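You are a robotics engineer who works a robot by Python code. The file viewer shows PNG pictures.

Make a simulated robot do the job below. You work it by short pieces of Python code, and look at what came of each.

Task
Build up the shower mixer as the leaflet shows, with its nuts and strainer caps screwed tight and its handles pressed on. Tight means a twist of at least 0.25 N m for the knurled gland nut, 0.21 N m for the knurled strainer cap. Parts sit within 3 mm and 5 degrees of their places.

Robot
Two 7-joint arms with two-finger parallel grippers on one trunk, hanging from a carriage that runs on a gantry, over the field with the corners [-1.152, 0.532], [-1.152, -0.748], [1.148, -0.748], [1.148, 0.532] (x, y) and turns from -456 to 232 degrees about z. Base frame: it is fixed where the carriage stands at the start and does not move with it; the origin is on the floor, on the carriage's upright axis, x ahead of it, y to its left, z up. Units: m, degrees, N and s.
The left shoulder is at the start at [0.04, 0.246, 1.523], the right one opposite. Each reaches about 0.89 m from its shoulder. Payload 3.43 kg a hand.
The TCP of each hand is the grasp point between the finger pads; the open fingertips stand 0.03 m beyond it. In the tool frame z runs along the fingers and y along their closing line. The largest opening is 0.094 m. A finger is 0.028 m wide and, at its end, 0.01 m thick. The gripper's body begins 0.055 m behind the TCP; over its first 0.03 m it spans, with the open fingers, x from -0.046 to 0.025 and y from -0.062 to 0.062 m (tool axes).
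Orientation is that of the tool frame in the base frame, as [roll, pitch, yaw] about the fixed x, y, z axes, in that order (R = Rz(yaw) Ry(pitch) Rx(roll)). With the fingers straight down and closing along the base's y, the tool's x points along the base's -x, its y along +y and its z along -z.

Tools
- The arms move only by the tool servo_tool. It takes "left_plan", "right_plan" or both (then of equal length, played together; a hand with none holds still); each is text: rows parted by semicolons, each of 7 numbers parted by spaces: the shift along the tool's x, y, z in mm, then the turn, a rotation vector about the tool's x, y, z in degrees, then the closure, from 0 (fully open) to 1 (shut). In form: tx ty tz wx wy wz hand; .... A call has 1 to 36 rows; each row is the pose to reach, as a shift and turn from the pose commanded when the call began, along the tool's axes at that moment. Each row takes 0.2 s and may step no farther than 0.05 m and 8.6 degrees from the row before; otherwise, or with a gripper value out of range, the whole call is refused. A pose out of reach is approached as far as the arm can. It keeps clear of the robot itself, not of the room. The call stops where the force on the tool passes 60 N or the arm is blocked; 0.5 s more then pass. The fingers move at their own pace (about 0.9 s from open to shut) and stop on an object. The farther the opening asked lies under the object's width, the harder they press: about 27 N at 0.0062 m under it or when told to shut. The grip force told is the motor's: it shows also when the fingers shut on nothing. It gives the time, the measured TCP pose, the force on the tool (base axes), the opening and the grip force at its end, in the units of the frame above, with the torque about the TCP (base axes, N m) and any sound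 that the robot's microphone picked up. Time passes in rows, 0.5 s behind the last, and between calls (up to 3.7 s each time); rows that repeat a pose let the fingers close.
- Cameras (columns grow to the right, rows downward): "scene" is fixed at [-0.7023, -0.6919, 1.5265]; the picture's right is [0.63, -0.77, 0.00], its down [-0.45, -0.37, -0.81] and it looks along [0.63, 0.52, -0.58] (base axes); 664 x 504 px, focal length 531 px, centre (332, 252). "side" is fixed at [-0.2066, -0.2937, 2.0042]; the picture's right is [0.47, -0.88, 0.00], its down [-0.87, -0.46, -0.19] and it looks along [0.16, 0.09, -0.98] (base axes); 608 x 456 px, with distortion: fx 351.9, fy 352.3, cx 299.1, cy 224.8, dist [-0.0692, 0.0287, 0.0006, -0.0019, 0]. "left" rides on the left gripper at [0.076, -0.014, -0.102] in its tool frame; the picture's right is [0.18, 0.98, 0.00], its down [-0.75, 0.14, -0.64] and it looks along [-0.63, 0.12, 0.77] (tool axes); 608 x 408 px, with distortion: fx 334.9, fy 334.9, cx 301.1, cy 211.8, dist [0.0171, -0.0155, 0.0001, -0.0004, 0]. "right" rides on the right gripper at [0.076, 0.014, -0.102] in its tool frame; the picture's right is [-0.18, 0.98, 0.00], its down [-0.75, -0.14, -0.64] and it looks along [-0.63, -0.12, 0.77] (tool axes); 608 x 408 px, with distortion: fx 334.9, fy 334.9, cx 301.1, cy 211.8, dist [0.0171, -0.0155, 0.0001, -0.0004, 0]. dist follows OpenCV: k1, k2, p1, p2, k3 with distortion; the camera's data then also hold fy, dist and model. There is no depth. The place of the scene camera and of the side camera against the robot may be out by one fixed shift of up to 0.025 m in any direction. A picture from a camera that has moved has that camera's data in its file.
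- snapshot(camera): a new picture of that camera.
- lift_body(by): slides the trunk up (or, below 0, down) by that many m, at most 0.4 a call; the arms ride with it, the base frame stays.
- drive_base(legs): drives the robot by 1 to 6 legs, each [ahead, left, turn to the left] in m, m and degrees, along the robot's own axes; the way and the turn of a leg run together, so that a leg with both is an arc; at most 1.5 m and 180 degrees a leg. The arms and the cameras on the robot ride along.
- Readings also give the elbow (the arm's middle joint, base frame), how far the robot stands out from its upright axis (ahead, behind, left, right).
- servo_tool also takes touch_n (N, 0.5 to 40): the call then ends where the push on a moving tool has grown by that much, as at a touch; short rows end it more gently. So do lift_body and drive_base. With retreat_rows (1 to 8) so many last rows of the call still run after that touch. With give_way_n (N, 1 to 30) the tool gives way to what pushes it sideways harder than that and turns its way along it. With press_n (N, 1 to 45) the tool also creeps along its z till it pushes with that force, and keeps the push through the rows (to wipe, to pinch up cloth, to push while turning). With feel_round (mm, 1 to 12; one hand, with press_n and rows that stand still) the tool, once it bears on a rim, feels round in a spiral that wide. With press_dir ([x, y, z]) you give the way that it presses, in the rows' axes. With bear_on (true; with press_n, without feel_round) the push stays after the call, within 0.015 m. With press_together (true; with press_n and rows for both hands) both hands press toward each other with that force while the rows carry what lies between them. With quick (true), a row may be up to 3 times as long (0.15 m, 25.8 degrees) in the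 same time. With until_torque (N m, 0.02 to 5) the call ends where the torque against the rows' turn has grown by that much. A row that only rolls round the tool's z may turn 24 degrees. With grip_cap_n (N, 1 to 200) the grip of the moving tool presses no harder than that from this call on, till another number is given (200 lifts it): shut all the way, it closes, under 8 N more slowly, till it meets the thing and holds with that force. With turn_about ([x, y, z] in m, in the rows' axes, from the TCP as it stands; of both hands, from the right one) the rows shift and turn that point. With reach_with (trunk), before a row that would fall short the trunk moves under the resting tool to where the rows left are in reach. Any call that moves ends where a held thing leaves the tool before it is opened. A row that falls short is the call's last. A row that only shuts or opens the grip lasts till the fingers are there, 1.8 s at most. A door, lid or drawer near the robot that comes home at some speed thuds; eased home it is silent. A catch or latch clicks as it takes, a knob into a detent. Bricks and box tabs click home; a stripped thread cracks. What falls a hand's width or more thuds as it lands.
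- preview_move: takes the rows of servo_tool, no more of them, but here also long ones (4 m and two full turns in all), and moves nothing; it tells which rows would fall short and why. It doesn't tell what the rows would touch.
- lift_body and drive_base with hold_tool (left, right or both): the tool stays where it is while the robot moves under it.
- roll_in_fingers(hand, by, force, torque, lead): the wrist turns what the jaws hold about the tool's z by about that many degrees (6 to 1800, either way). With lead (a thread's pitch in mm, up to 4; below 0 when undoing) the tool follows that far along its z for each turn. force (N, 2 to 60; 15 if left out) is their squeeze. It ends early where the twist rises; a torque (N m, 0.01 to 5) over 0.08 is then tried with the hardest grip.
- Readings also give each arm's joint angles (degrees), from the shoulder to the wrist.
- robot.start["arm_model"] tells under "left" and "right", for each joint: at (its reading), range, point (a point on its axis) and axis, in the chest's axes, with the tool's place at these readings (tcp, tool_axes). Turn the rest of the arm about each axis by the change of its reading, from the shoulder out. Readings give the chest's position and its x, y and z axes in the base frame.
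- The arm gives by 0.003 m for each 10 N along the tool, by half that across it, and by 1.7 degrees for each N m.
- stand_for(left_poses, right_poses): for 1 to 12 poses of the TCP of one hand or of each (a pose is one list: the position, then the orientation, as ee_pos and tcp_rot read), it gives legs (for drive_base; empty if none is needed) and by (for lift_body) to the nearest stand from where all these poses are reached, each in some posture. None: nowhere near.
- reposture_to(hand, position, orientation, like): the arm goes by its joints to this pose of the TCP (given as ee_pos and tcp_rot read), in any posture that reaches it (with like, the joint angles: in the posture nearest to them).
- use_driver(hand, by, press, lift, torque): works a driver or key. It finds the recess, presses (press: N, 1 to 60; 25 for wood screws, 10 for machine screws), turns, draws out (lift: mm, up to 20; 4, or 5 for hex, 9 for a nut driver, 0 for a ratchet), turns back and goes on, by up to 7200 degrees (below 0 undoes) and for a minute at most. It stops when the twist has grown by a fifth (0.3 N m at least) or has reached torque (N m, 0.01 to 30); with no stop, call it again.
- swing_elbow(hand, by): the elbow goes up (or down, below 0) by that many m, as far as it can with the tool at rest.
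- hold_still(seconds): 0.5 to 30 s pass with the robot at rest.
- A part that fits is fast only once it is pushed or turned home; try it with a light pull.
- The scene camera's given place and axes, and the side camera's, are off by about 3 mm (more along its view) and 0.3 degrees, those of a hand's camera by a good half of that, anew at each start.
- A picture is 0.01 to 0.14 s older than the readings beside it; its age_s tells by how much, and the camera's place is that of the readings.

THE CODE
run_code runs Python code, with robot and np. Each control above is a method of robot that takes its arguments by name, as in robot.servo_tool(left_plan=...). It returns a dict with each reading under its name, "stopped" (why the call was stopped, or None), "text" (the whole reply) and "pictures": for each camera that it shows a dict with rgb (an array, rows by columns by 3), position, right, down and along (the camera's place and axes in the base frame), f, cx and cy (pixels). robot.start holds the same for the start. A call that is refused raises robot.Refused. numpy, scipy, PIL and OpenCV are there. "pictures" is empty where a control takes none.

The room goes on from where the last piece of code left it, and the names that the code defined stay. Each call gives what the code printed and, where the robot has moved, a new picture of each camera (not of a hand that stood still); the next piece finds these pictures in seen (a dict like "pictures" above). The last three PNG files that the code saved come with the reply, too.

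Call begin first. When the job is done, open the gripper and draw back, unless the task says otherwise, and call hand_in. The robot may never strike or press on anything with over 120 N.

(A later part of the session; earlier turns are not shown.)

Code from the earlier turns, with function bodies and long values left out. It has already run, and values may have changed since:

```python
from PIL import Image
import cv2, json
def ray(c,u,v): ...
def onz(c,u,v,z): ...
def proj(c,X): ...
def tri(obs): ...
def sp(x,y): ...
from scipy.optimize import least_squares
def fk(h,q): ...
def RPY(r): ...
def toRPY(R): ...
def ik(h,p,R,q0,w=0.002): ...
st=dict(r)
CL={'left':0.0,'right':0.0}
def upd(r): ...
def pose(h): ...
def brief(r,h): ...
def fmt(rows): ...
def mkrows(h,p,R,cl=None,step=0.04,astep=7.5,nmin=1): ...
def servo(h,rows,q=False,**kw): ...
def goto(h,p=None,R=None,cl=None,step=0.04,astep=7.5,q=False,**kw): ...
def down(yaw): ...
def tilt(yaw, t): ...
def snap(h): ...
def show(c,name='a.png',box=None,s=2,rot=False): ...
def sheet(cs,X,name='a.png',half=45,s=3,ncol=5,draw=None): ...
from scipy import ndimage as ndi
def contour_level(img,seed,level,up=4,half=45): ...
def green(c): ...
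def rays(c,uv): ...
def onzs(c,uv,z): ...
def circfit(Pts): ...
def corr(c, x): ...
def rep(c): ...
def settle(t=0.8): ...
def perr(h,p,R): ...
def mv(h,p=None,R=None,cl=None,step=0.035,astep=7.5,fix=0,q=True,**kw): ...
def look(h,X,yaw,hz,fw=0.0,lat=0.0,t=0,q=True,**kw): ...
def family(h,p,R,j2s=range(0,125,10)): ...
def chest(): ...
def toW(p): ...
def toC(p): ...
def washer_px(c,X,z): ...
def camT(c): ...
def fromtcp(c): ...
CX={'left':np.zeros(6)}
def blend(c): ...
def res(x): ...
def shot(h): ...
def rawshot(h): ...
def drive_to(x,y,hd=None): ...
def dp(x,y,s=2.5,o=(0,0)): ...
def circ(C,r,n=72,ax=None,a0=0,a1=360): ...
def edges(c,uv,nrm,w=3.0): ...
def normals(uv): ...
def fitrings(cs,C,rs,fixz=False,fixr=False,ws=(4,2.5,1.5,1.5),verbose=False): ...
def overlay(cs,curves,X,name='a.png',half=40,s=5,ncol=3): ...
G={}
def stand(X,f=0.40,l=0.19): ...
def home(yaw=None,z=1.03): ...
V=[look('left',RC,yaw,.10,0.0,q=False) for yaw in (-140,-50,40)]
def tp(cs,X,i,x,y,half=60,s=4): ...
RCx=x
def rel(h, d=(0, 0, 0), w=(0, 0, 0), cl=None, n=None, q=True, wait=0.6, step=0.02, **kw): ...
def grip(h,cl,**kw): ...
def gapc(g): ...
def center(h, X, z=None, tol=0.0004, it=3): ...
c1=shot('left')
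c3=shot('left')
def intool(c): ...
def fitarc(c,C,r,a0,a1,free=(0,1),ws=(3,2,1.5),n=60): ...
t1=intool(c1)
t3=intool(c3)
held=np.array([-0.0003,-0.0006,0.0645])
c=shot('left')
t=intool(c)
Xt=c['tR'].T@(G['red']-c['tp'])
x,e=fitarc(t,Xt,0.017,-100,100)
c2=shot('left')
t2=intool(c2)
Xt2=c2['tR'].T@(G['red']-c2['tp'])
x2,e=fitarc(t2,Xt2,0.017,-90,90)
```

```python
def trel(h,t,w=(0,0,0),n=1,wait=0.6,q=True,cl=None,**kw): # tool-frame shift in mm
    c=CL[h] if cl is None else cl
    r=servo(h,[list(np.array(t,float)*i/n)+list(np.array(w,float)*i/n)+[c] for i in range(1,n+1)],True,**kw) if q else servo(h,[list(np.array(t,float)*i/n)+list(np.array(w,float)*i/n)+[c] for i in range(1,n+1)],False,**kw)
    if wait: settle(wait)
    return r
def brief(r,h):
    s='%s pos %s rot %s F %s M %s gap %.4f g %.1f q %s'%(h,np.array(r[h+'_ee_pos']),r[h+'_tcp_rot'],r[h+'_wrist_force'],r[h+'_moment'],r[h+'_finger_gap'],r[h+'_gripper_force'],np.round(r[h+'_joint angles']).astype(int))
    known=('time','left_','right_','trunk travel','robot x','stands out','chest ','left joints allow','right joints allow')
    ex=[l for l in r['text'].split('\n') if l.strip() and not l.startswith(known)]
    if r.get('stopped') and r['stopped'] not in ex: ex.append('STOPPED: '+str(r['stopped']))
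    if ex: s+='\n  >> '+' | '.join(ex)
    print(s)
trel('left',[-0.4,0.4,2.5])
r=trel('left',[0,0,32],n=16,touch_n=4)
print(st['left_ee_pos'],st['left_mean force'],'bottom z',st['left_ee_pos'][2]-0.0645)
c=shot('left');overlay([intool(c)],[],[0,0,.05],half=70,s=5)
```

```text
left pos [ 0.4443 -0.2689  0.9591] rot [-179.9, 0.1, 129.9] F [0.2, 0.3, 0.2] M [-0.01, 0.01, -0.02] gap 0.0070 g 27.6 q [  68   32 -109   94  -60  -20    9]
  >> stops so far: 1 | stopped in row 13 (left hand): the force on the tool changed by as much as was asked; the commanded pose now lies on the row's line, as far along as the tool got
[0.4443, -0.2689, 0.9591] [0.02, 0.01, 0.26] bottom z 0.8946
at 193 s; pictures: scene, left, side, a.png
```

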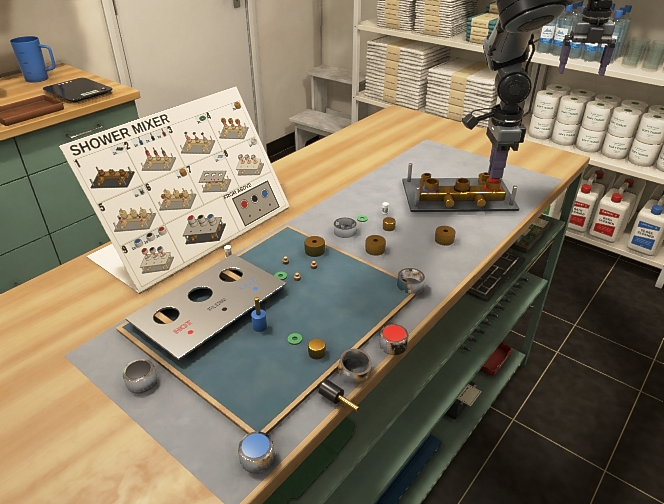

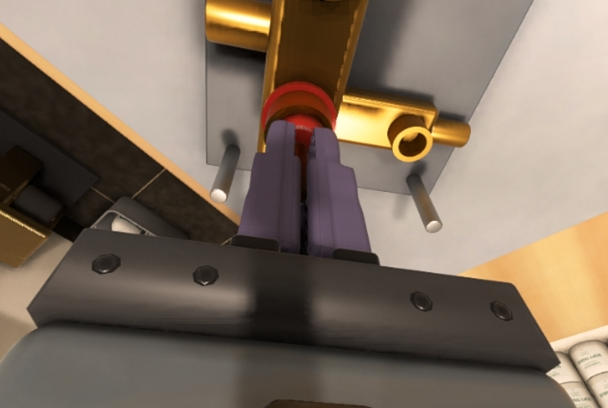

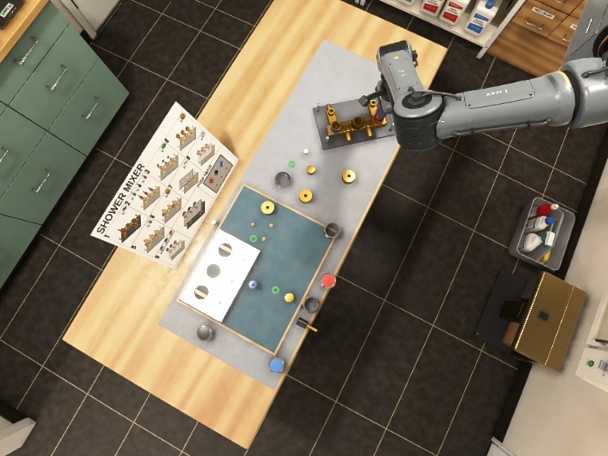

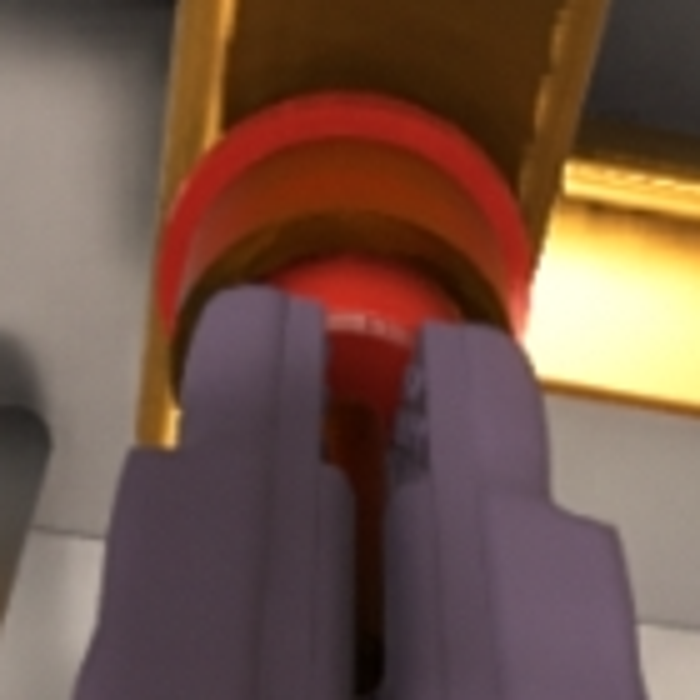

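```python
r=trel('left',[0,0,6],n=6,touch_n=10)
print(st['left_ee_pos'],st['left_mean force'])
grip('left',gapc(0.04))
rel('left',[0,0,0.075])
c=shot('left');x,e=fitrings([c],[*G['red'][:2],0.9255],[0.0123],fixz=True);print(x,e)
overlay([c],[circ(x[:3],x[3],36)],G['red'],half=70,s=5)
```

```text
left pos [ 0.4443 -0.2687  0.9591] rot [-180.0, 0.2, 130.0] F [-0.2, -0.2, 0.6] M [-0.02, 0.03, -0.02] gap 0.0070 g 27.0 q [  68   32 -109   94  -60  -20    9]
  >> stops so far: 1 | stopped in row 5 (left hand): the force on the tool changed by as much as was asked; the commanded pose now lies on the row's line, as far along as the tool got
[0.4443, -0.2687, 0.9591] [0.21, -0.27, 0.89]
gap 0.0399 force 0.1 [-0.24, 0.16, 0.16]
[ 0.4439 -0.2672  0.9255  0.0121] 0.12654318875104073
at 199 s; pictures: scene, left, side, a.png
```

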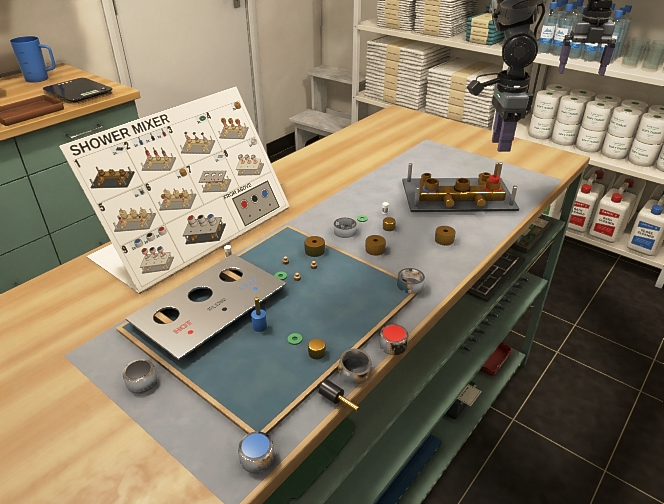

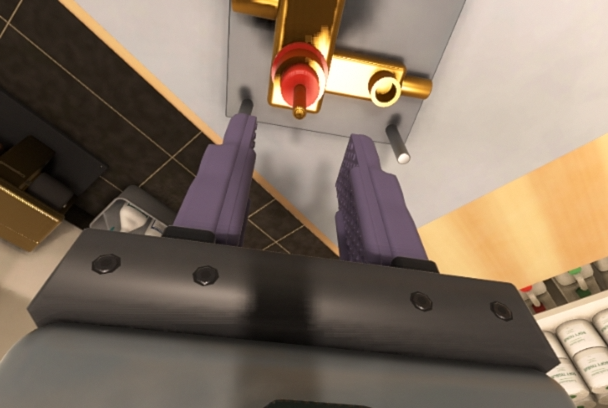

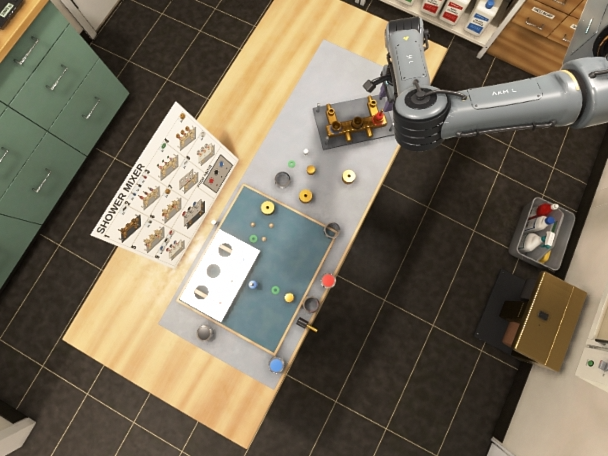

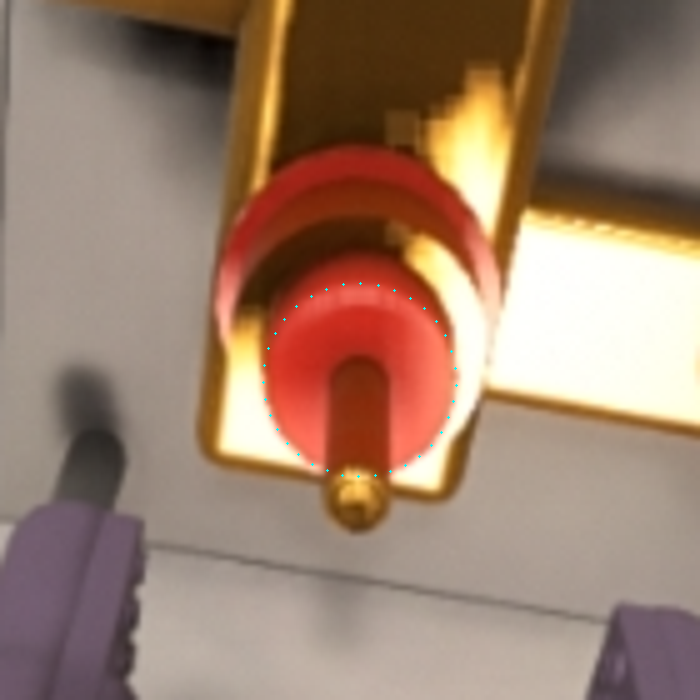

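```python
home(-50)
BC=np.array([-0.240,-0.160,0.897])
stand(BC)
grip('left',0.0)
V=[look('left',BC,yaw,.10,0.0) for yaw in (-140,40,-50)]
def findcolor(c,X,fn,half=45):
    u,v=proj(c,X).astype(int);x0,y0=max(u-half,0),max(v-half,0)
    m=fn(c['rgb'][y0:v+half,x0:u+half].astype(float));lab,n=ndi.label(m);k=np.argmax(np.bincount(lab.ravel())[1:])+1
    cy,cx=ndi.center_of_mass(ndi.binary_fill_holes(lab==k));return (c,cx+x0,cy+y0)
X,e=tri([findcolor(c,BC,lambda a:(a[...,2]-a[...,0])>55) for c in V]);print(X,e)
x,e=fitrings(V,[X[0],X[1],0.897],[0.0123],ws=(5,4,2.5,1.5));print(x,e);BCx=x
overlay(V,[circ(x[:3],x[3],36),circ(x[:3]-[0,0,.031],x[3],36)],BC,half=60,s=4)
```

```text
at [-0.0503, -0.5589, 90.2]
gap 0.0939 force 0.1 [0.33, -0.01, 0.33]
left pos [-0.2406 -0.1605  0.9978] rot [-179.9, 0.0, -69.8] F [-0.4, 0.2, -0.6] M [-0.01, 0.0, 0.02] gap 0.0939 g 0.0 q [  95   21 -147  103  -35   -6 -174]
  >> left hand out of reach, approached as far as the arm can: row 15 (row 15: joint 3, 7 at its end (1 is at the shoulder); short by 0.001 m and 3.0 degrees) | stops so far: 1
Traceback (most recent call last):
  File "code32", line 6, in <module>
    V=[look('left',BC,yaw,.10,0.0) for yaw in (-140,40,-50)]
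       ~~~~^^^^^^^^^^^^^^^^^^^^^^^
  File "code14", line 22, in look
    mv(h,np.array(X,float)-f*fw+l*lat+[0,0,hz],tilt(yaw,t),q=q,**kw)
    ~~^^^^^^^^^^^^^^^^^^^^^^^^^^^^^^^^^^^^^^^^^^^^^^^^^^^^^^^^^^^^^^
  File "code14", line 14, in mv
    brief(r,h);raise RuntimeError('short %s'%(e,))
               ^^^^^^^^^^^^^^^^^^^^^^^^^^^^^^^^^^^
RuntimeError: short (np.float64(0.0005916079783100044), np.float64(70.70027605031116))
at 215 s; pictures: scene, right, left, side
```

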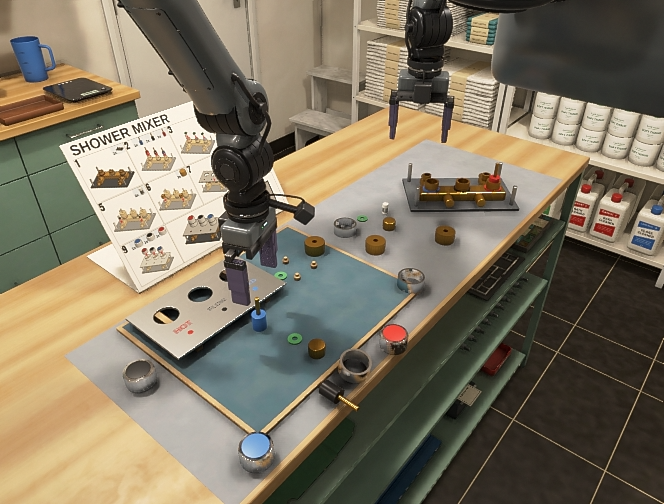

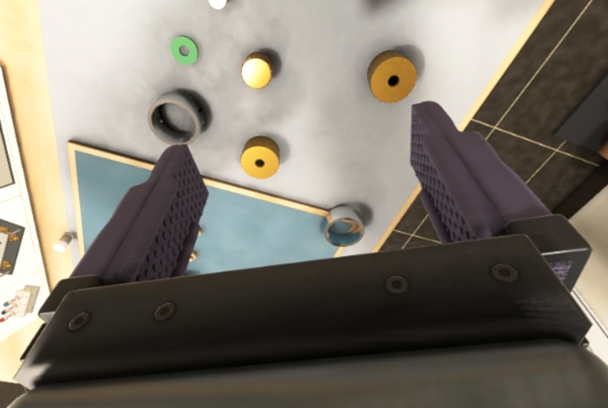

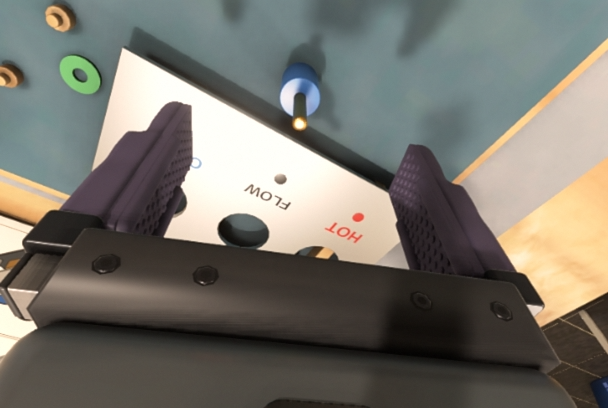

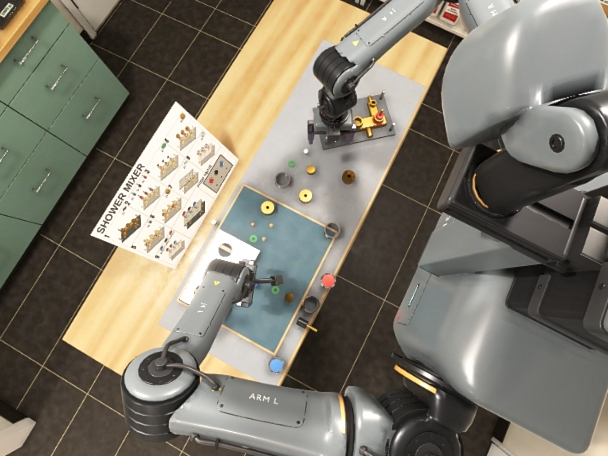

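```python
V=[look('left',BC,yaw,.10,0.0,q=False) for yaw in (-200,-140,-50)]
def findcolor(c,X,fn,half=45):
    u,v=proj(c,X).astype(int);x0,y0=max(u-half,0),max(v-half,0)
    m=fn(c['rgb'][y0:v+half,x0:u+half].astype(float));lab,n=ndi.label(m);k=np.argmax(np.bincount(lab.ravel())[1:])+1
    cy,cx=ndi.center_of_mass(ndi.binary_fill_holes(lab==k));return (c,cx+x0,cy+y0)
X,e=tri([findcolor(c,BC,lambda a:(a[...,2]-a[...,0])>55) for c in V]);print(X,e)
x,e=fitrings(V,[X[0],X[1],0.897],[0.0123],ws=(5,4,2.5,1.5));print(x,e);BCx=x
overlay(V,[circ(x[:3],x[3],36),circ(x[:3]-[0,0,.031],x[3],36)],BC,half=60,s=4)
```

```text
left pos [-0.2392 -0.1609  0.9969] rot [-179.8, 0.0, -20.3] F [0.9, 0.0, -0.3] M [0.01, 0.01, 0.0] gap 0.0939 g 0.0 q [  81   33 -124  101  -53  -14 -135]
  >> stops so far: 1
left pos [-0.2409 -0.1606  0.9987] rot [-179.8, -0.2, 40.0] F [-0.5, -0.1, 0.9] M [-0.03, 0.03, 0.03] gap 0.0939 g 0.0 q [  74   36 -113  100  -60  -18  -79]
  >> stops so far: 1
left pos [-0.2399 -0.1594  0.9971] rot [180.0, -0.1, 129.8] F [-0.4, 0.0, 0.8] M [0.0, -0.01, 0.02] gap 0.0939 g 0.2 q [ 64  39 -98  98 -68 -24   6]
  >> stops so far: 1
[-0.2417 -0.16    0.8828] [0.0011745833104734066, 0.001612016605803165, 0.0009000844827551701]
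[-0.2399 -0.1598  0.8996  0.0123] 0.23102738327436706
at 224 s; pictures: scene, left, side, a.png
```

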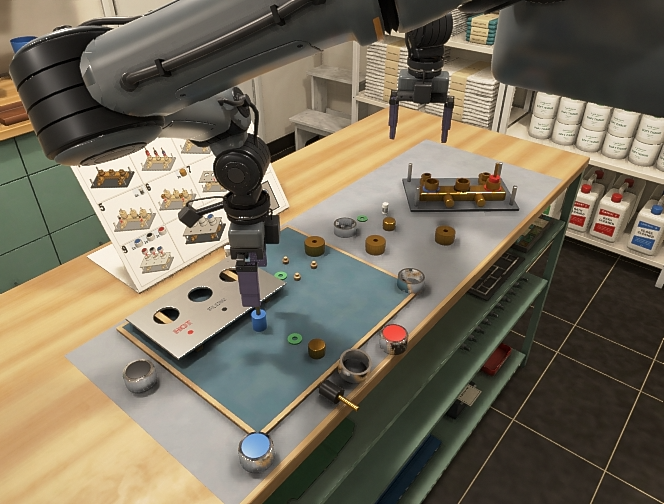

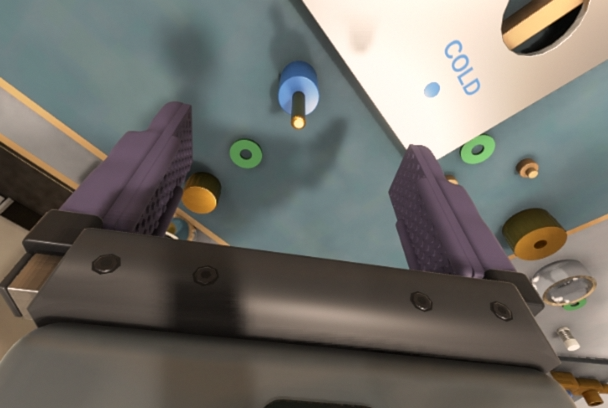

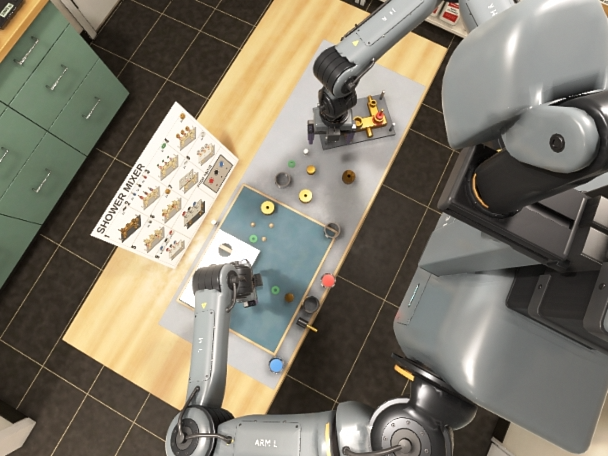

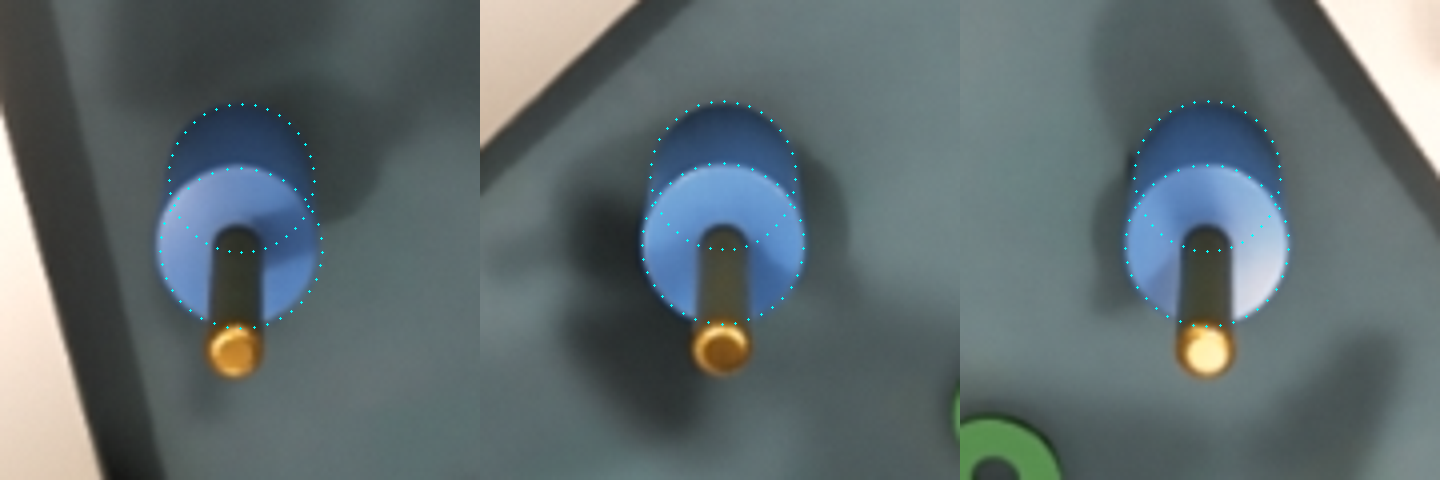

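```python
def T(c,X): return c['tR'].T@(np.array(X[:3])-c['tp'])
def pick_cart(X,ztop,yaw=-50):
    mv('left',[X[0],X[1],ztop+0.085],down(yaw),cl=gapc(0.035))
    c=shot('left');t=intool(c);Xt=T(c,[X[0],X[1],ztop])
    x,e=fitrings([t],Xt,[0.0123],fixz=True);print('top in tool',x,e)
    trel('left',[x[0]*1000,x[1]*1000+0.5,(Xt[2]-0.0337)*1000],n=5)
    c1=shot('left');t1=intool(c1);x,e=fitrings([t1],[0,-.0005,0.0337],[0.0123],fixz=True);print(x,e,c1['tp'])
    if np.hypot(x[0],x[1]+.0005)>0.0005: trel('left',[x[0]*1000,x[1]*1000+0.5,0])
    zb=pose('left')[0][2]-(ztop-0.031)
    grip('left',1.0)
    rel('left',[0,0,0.06])
    t3=intool(shot('left'));x,e=fitarc(t3,[0,-.0005,0.0647],0.0123,-75,75);print('held',x,e,zb)
    return x[:3]
def hover(name,held,yaw=-50,gap=0.005):
    X=G[name]
    mv('left',[X[0],X[1],1.035],down(yaw))
    mv('left',[X[0],X[1],X[2]+held[2]+gap],down(yaw))
    c2=shot('left');t2=intool(c2);Xt2=T(c2,X)
    x2,e=fitarc(t2,Xt2,0.017,-90,90);h2,e2=fitarc(t2,held,0.0123,-75,75);print(Xt2,x2,e,h2,e2)
    overlay([t2],[circ(x2[:3],x2[3],36),circ(h2[:3],.0123,36)],[0,0,.07],'b.png',half=50,s=6)
    return (x2[:3]-h2[:3])*1000
held=pick_cart(BCx,0.8987)
home(-50,1.04)
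stand(G['blue'],l=0.18)
d=hover('blue',held);print(d)
```

```text
top in tool [ 0.0007 -0.001   0.0824  0.0122] 0.11966063490765416
[ 0.0006 -0.0005  0.0337  0.0121] 0.12497231674843767 [-0.2397 -0.1605  0.9323]
gap 0.0067 force 26.8 [-0.32, 0.34, -0.07]
held [-0.0008 -0.0006  0.0647  0.0123] 0.00793282335501259 0.06459999999999999
at [0.5326, -0.5495, 91.0]
[ 0.0002 -0.0006  0.0716] [ 0.0002 -0.0008  0.0716  0.017 ] 0.11491506703558008 [-0.0007 -0.0006  0.0647  0.0123] 0.1174671994535027
[ 0.8929 -0.25    6.8665]
at 243 s; pictures: scene, right, left, side, b.png
```

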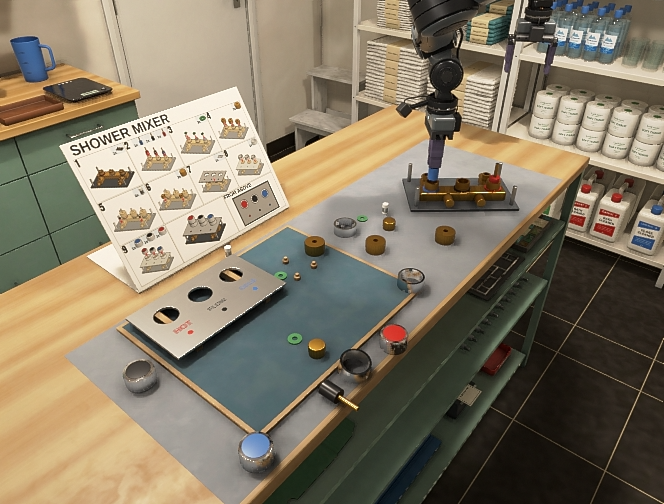

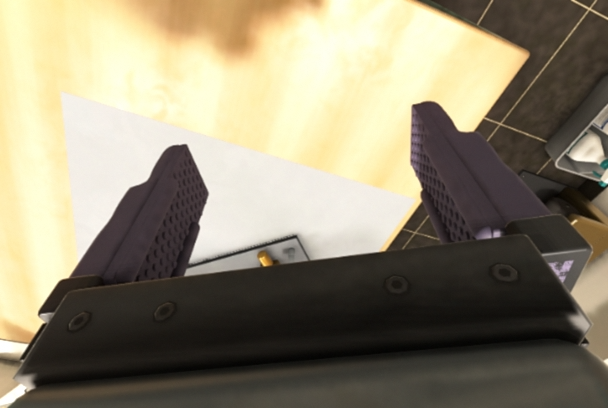

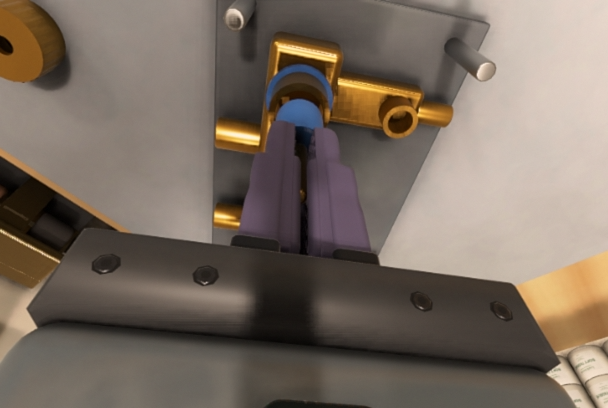

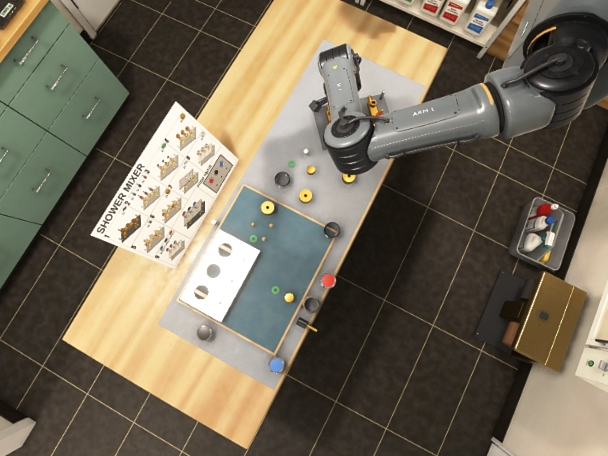

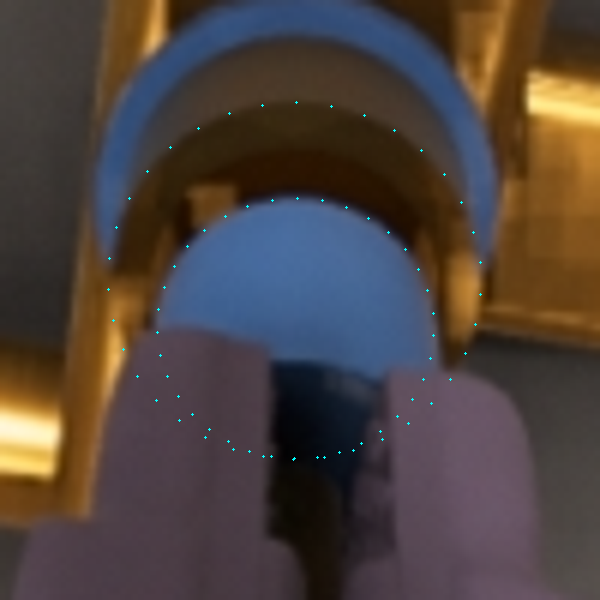

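```python
def insert_cart(d):
    trel('left',[d[0],d[1],d[2]-3])
    r=trel('left',[0,0,32],n=16,touch_n=4)
    zb=st['left_ee_pos'][2]-0.0647;print(st['left_mean force'],'bottom z',zb)
    if zb<0.899:
        r=trel('left',[0,0,6],n=6,touch_n=10);print('bottom z',st['left_ee_pos'][2]-0.0647)
        grip('left',gapc(0.04));rel('left',[0,0,0.075])
    c=shot('left');overlay([intool(c)],[],[0,0,.08],half=70,s=5)
insert_cart(d)
```

```text
left pos [ 0.3453 -0.1545  0.9576] rot [180.0, -0.1, 130.3] F [-0.6, 0.9, 0.6] M [0.01, 0.03, -0.01] gap 0.0067 g 26.6 q [  61   35 -100   93  -63  -25    3]
  >> stops so far: 1 | stopped in row 14 (left hand): the force on the tool changed by as much as was asked; the commanded pose now lies on the row's line, as far along as the tool got
[-0.32, 0.19, 0.07] bottom z 0.8929
left pos [ 0.345  -0.1545  0.9576] rot [180.0, -0.1, 130.3] F [0.3, -0.7, 0.7] M [-0.02, 0.0, 0.03] gap 0.0067 g 27.0 q [  61   36 -100   93  -63  -25    3]
  >> stops so far: 1 | stopped in row 5 (left hand): the force on the tool changed by as much as was asked; the commanded pose now lies on the row's line, as far along as the tool got
bottom z 0.893
gap 0.0400 force 0.1 [-0.22, 0.32, 0.06]
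at 253 s; pictures: scene, left, side, a.png
```

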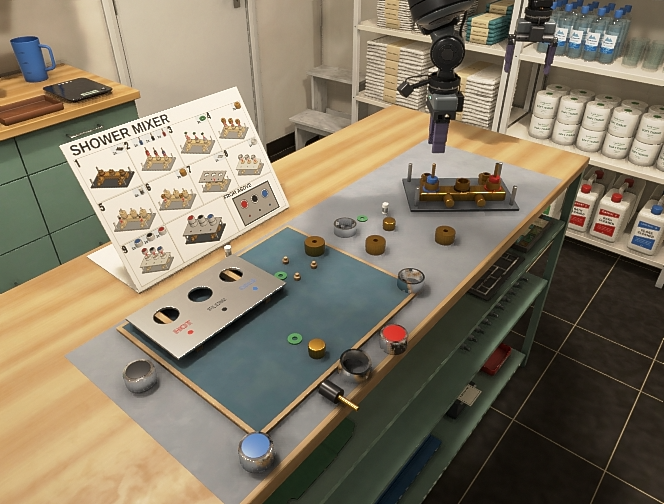

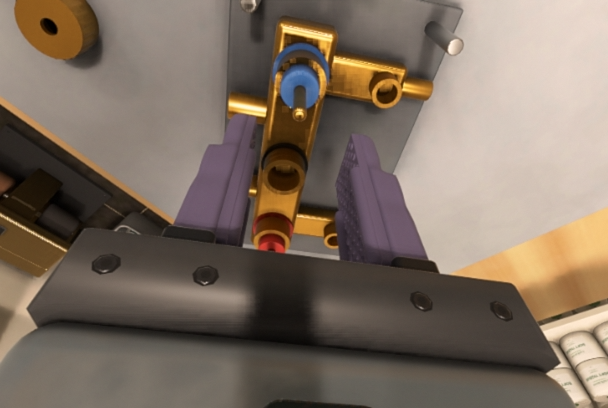

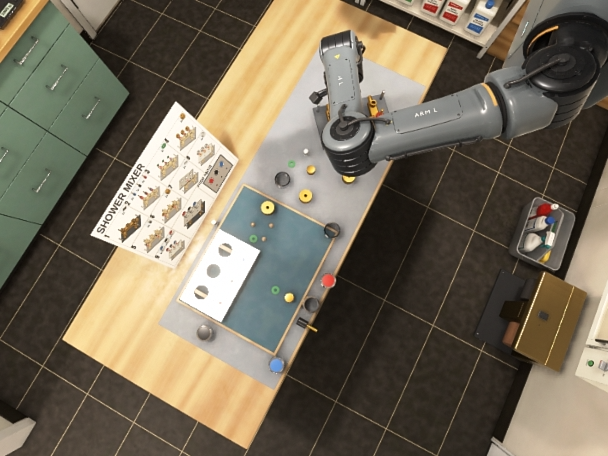

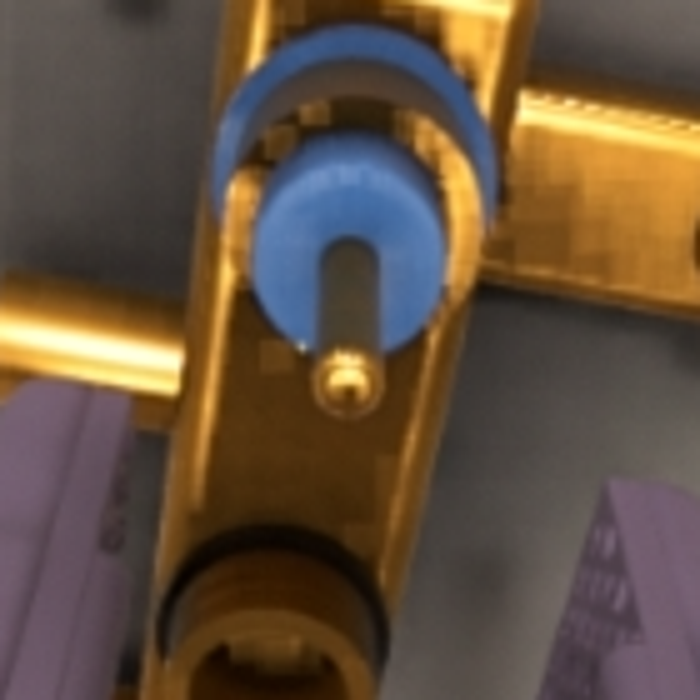

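```python
home(-50,1.04)
KC=np.array([-0.272,-0.355,0.8723])
stand(KC,f=0.37,l=0.16)
grip('left',0.0)
V=[look('left',KC,yaw,.11,0.0,q=False) for yaw in (0,-90,-180)]
overlay(V,[],KC,half=80,s=3)
```

```text
at [-0.1099, -0.7105, 90.1]
gap 0.0941 force 0.1 [0.05, 0.36, -0.46]
left pos [-0.2705 -0.3554  0.9829] rot [-179.7, 0.1, 179.9] F [0.0, -0.1, 0.2] M [0.01, 0.01, 0.0] gap 0.0941 g 0.1 q [ 56  37 -94 102 -71 -31  61]
  >> stops so far: 1
left pos [-0.2723 -0.3544  0.9811] rot [-179.8, 0.0, 90.0] F [-0.3, 0.0, 0.2] M [0.0, 0.01, 0.01] gap 0.0941 g 0.0 q [  66   35 -108  103  -63  -26  -25]
  >> stops so far: 1
left pos [-0.2726 -0.3548  0.9815] rot [-179.7, 0.1, 0.1] F [-0.7, -0.7, -0.6] M [0.0, -0.01, 0.03] gap 0.0941 g 0.1 q [  77   30 -123  105  -53  -21 -109]
  >> stops so far: 1
at 273 s; pictures: scene, right, left, side, a.png
```

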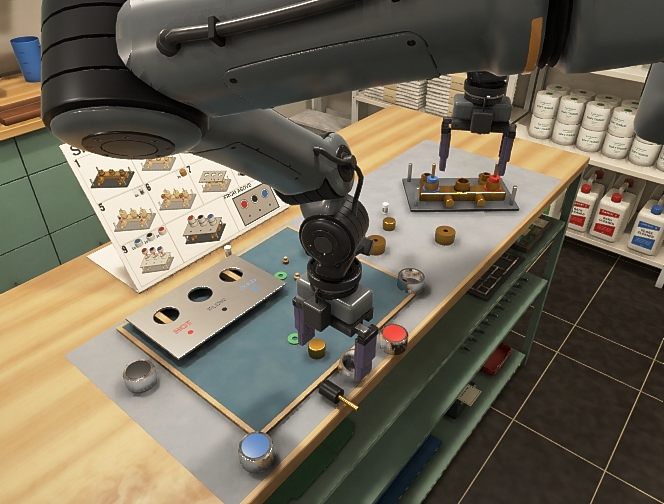

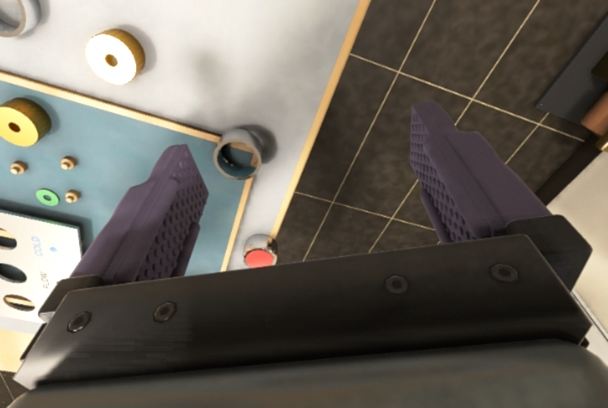

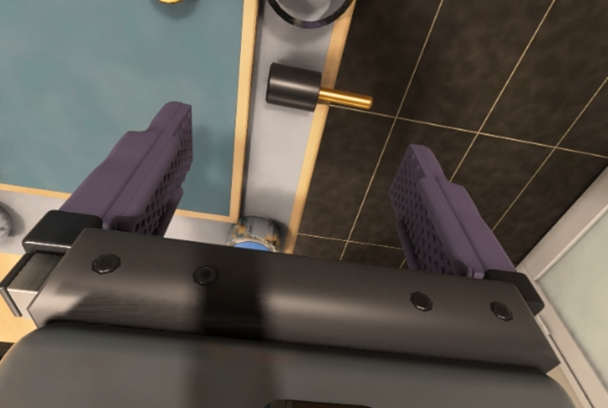

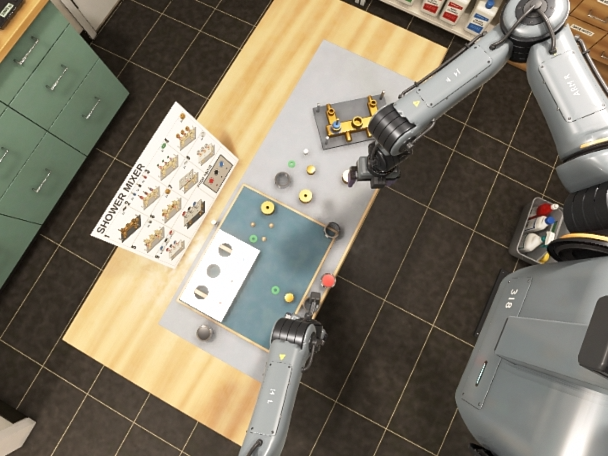

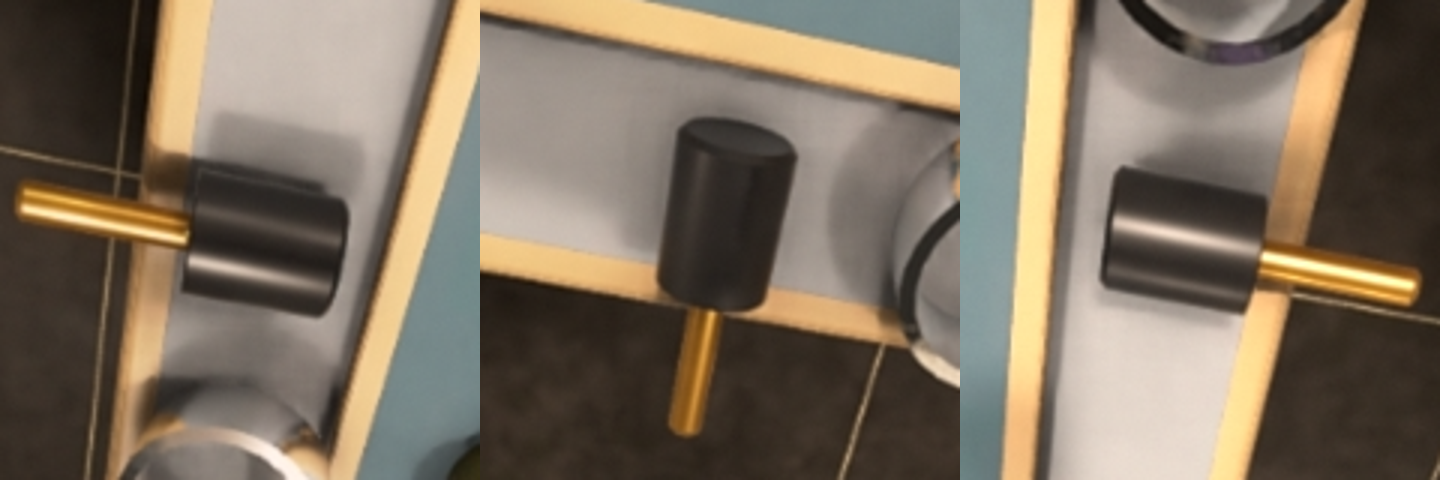

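```python
k=dict(half=80,s=3)
tip,e=tri([tp(V,KC,0,19,199,**k),tp(V,KC,1,684,428,**k),tp(V,KC,2,1418,289,**k)]);print(tip,e)
root,e=tri([tp(V,KC,0,190,230,**k),tp(V,KC,2,1260,260,**k)]);print(root,e)
bot,e=tri([tp(V,KC,0,337,259,**k),tp(V,KC,1,738,139,**k),tp(V,KC,2,1110,226,**k)]);print(bot,e)
ax=(tip-bot)/np.linalg.norm(tip-bot);print(ax,np.linalg.norm(tip-bot),np.degrees(np.arctan2(ax[1],ax[0])))
print('table edge',onz(*tp(V,KC,0,125,380,**k),0.859),'ring edge',onz(*tp(V,KC,2,1230,62,**k),0.882))
mv('left',[-0.272,-0.37,0.98],down(-135));mv('left',None,down(-90),q=False)
for t in (45,60,75):
    R=tilt(-90,-t);p=bot+ax*0.02-R[:,2]*0.022
    print(t,robot.preview_move(left_plan=fmt(mkrows('left',p,R,step=1,astep=100)))['text'])
    print(ik('left',toC(p),chest()[1].T@R,st['left_joint angles']))
```

```text
[-0.2725 -0.4018  0.872 ] [0.0004942742069467528, 0.0009402514861324422, 0.0007559789119266824]
[-0.2728 -0.3668  0.8735] [0.0004144380561799456, 0.00041443805618011855]
[-0.2724 -0.3347  0.8717] [0.000316528665515947, 0.00041374329681734707, 0.0004927636238025394]
[-0.0018 -1.      0.0044] 0.0670858129753124 -90.10388454761649
table edge [-0.2289 -0.3765  0.859 ] ring edge [-0.2359 -0.353   0.882 ]
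left pos [-0.2719 -0.3708  0.9807] rot [-180.0, 0.3, 90.0] F [0.2, 0.5, -0.5] M [-0.01, -0.01, 0.03] gap 0.0941 g 0.0 q [  66   35 -108  106  -63  -27  -23]
  >> stops so far: 1
45 every row is in reach
(array([  13.827 ,   36.6515,  -91.8477,   93.3359,   49.6417,  -45.5245, -128.3329]), np.float64(0.00014491308266365325))
60 every row is in reach
(array([  47.8215,    0.4975, -147.    ,   76.8988,  -84.    ,  -95.5166,   52.0125]), np.float64(0.18916843335314412))
75 every row is in reach
(array([  38.0609,   -1.021 , -147.    ,   58.8515,  -84.    , -108.1187,   55.9067]), np.float64(0.03795066479667622))
at 278 s; pictures: scene, left, side
```

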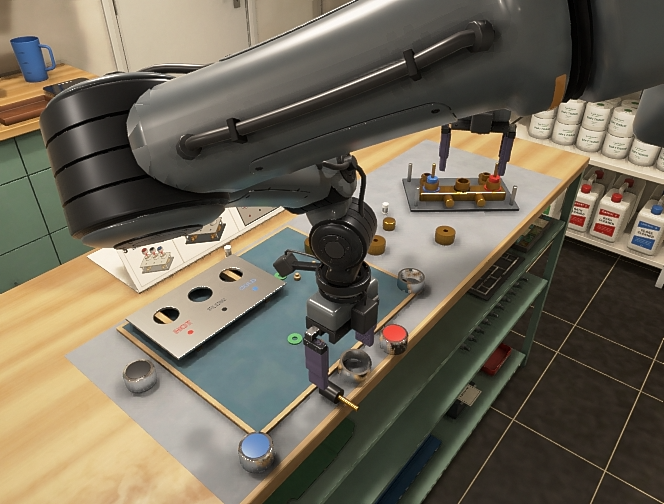

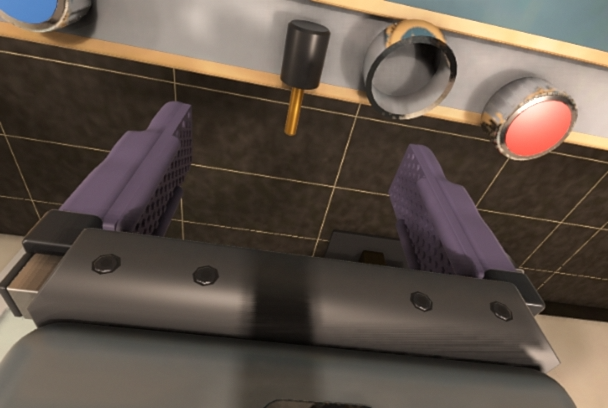

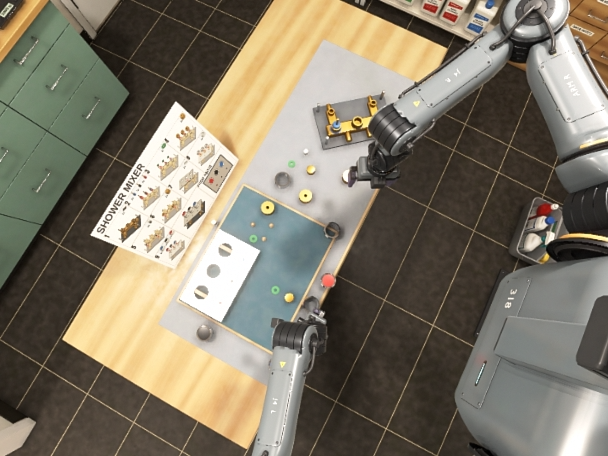

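```python
gp=np.array([-0.2725,-0.389,0.8723]);Rg=tilt(90,45);pg=gp-Rg[:,2]*0.020
for H in (110,135,160):
  for f,l,dz in [(0.40,0.10,-0.55),(0.45,0.0,-0.52),(0.40,0.05,-0.58)]:
    Rc=RPY([0,0,H])
    q,e=ik('left',np.array([f,l,dz]),Rc.T@Rg,[66,35,-108,103,-40,-26,100])
    print(H,f,l,dz,q.round(0),round(e,4),fk('left',q)[2][3])
print(pg,st['chest position'],st['right_ee_pos'])
```

```text
110 0.4 0.1 -0.55 [  3.  35. -61. 102.  18. -40.  34.] 0.0 [ 0.0716  0.4166 -0.2927]
110 0.45 0.0 -0.52 [ 14.  21. -66.  94.  19. -49.  33.] 0.0 [ 0.1305  0.34   -0.3142]
110 0.4 0.05 -0.58 [  5.  26. -64.  93.  23. -38.  31.] 0.0 [ 0.08    0.3671 -0.3155]
135 0.4 0.1 -0.55 [  7.  41. -55. 100. -11. -25.  35.] 0.0 [ 0.0904  0.4469 -0.27  ]
135 0.45 0.0 -0.52 [ 17.  27. -58.  94. -14. -35.  37.] 0.0 [ 0.1463  0.3754 -0.2962]
135 0.4 0.05 -0.58 [  8.  32. -58.  93.  -7. -26.  30.] 0.0 [ 0.0973  0.4018 -0.2971]
160 0.4 0.1 -0.55 [ 18.  42. -58.  93. -32.  -9.  28.] 0.0 [ 0.1395  0.4533 -0.2509]
160 0.45 0.0 -0.52 [ 29.  29. -63.  87. -34. -16.  34.] 0.0 [ 0.2017  0.387  -0.2641]
160 0.4 0.05 -0.58 [ 17.  33. -58.  86. -30. -12.  24.] 0.0 [ 0.1444  0.4087 -0.28  ]
[-0.2725 -0.4031  0.8864] [-0.1119, -0.7104, 1.4967] [0.1583, -0.3284, 1.103]
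at 278 s; pictures: none, as the robot has not moved
```

```python
mv('left',[-0.272,-0.37,1.04],down(-45))
drive_to(0.06,-0.675,130)
r=robot.lift_body(by=-0.04);upd(r);settle();brief(st,'left');print(st['right_ee_pos'])
mv('left',[-0.2725,-0.42,1.0],down(45),q=False)
mv('left',None,down(90),q=False)
for t in (15,30,45):
    mv('left',[-0.2725,-0.43,0.98],tilt(90,t),astep=5,q=False);print(st['left_elbow'])
```

```text
at [0.0586, -0.6772, 129.7]
left pos [-0.2809 -0.5155  1.0001] rot [179.9, 0.1, 174.6] F [0.2, 0.1, -0.2] M [0.0, 0.01, 0.0] gap 0.0941 g 0.0 q [  70   38 -104  114  -71  -25   28]
  >> stops so far: 1
[0.0237, -0.2105, 1.0633]
left pos [-0.2722 -0.4202  1.0003] rot [-180.0, 0.0, -135.1] F [-0.3, 0.8, -0.2] M [0.0, 0.01, 0.0] gap 0.0941 g 0.1 q [  72   24 -102   97  -72  -18   77]
  >> stops so far: 1
left pos [-0.2711 -0.4215  0.9977] rot [179.9, 0.2, -89.9] F [0.1, -0.4, -1.0] M [0.02, -0.01, 0.0] gap 0.0941 g 0.1 q [  73   24 -104   97  -72  -18  123]
  >> stops so far: 1
left pos [-0.2734 -0.4299  0.9815] rot [-179.8, 14.9, -89.9] F [-0.9, -0.3, -1.1] M [-0.03, -0.01, 0.01] gap 0.0941 g 0.0 q [  69   34 -105  107  -53  -31  113]
  >> stops so far: 1
[-0.4606, -0.6981, 1.3449]
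left pos [-0.272  -0.4295  0.9805] rot [180.0, 30.1, -90.1] F [0.4, -0.9, -1.5] M [0.01, 0.05, 0.03] gap 0.0941 g 0.1 q [  64   43 -110  113  -25  -39   94]
  >> stops so far: 1
[-0.4684, -0.7551, 1.333]
left pos [-0.2733 -0.4294  0.9793] rot [-180.0, 44.8, -89.9] F [0.3, 0.2, 0.0] M [0.0, 0.0, 0.0] gap 0.0941 g 0.0 q [  58   48 -116  114    8  -36   70]
  >> stops so far: 1
[-0.46, -0.798, 1.316]
at 298 s; pictures: scene, right, left, side
```

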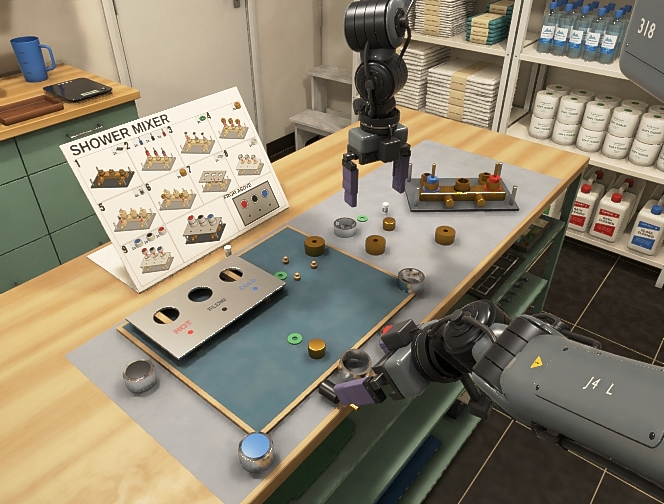

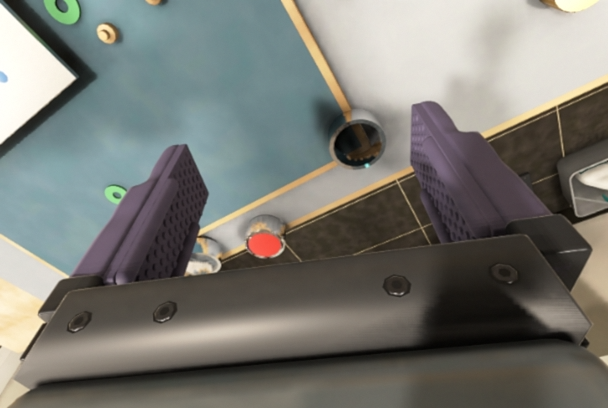

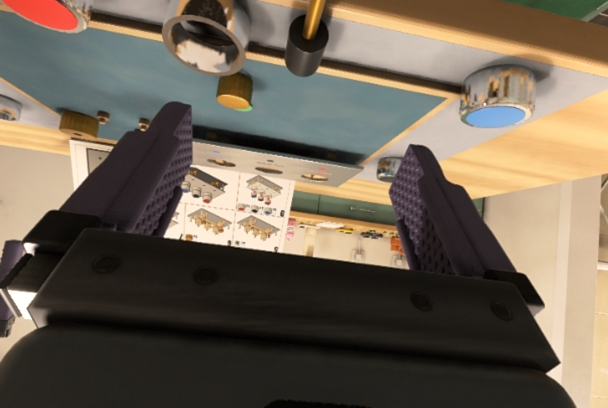

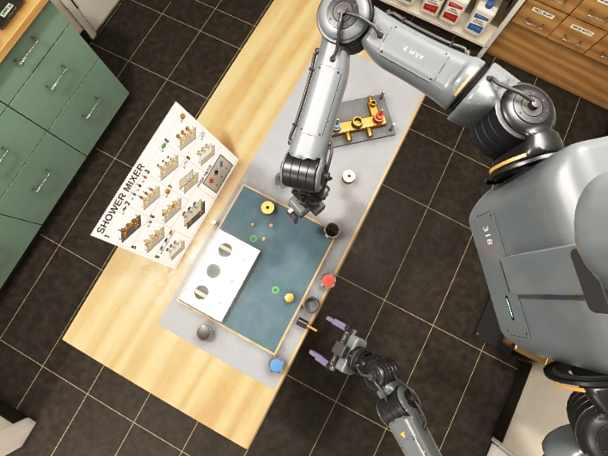

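```python
mv('left',pg-Rg[:,2]*0.04,Rg,cl=gapc(0.028),step=0.02,q=False)
c=shot('left')
ln=lambda a,b,n=15: np.linspace(a,b,n)
cur=[circ([-0.2725,-0.3668,0.8723],0.0123,36,ax=[0,1,0]),circ([-0.2725,-0.402,0.8723],0.004,16,ax=[0,1,0])]
overlay([c],cur,[-0.2725,-0.39,0.885],half=80,s=5)
```

```text
left pos [-0.2726 -0.4323  0.9147] rot [179.9, 45.1, -90.3] F [-0.8, 0.4, -1.1] M [0.0, 0.02, 0.03] gap 0.0285 g 0.0 q [  51   43 -117  102   16  -31   66]
  >> stops so far: 1
at 300 s; pictures: scene, left, side, a.png
```

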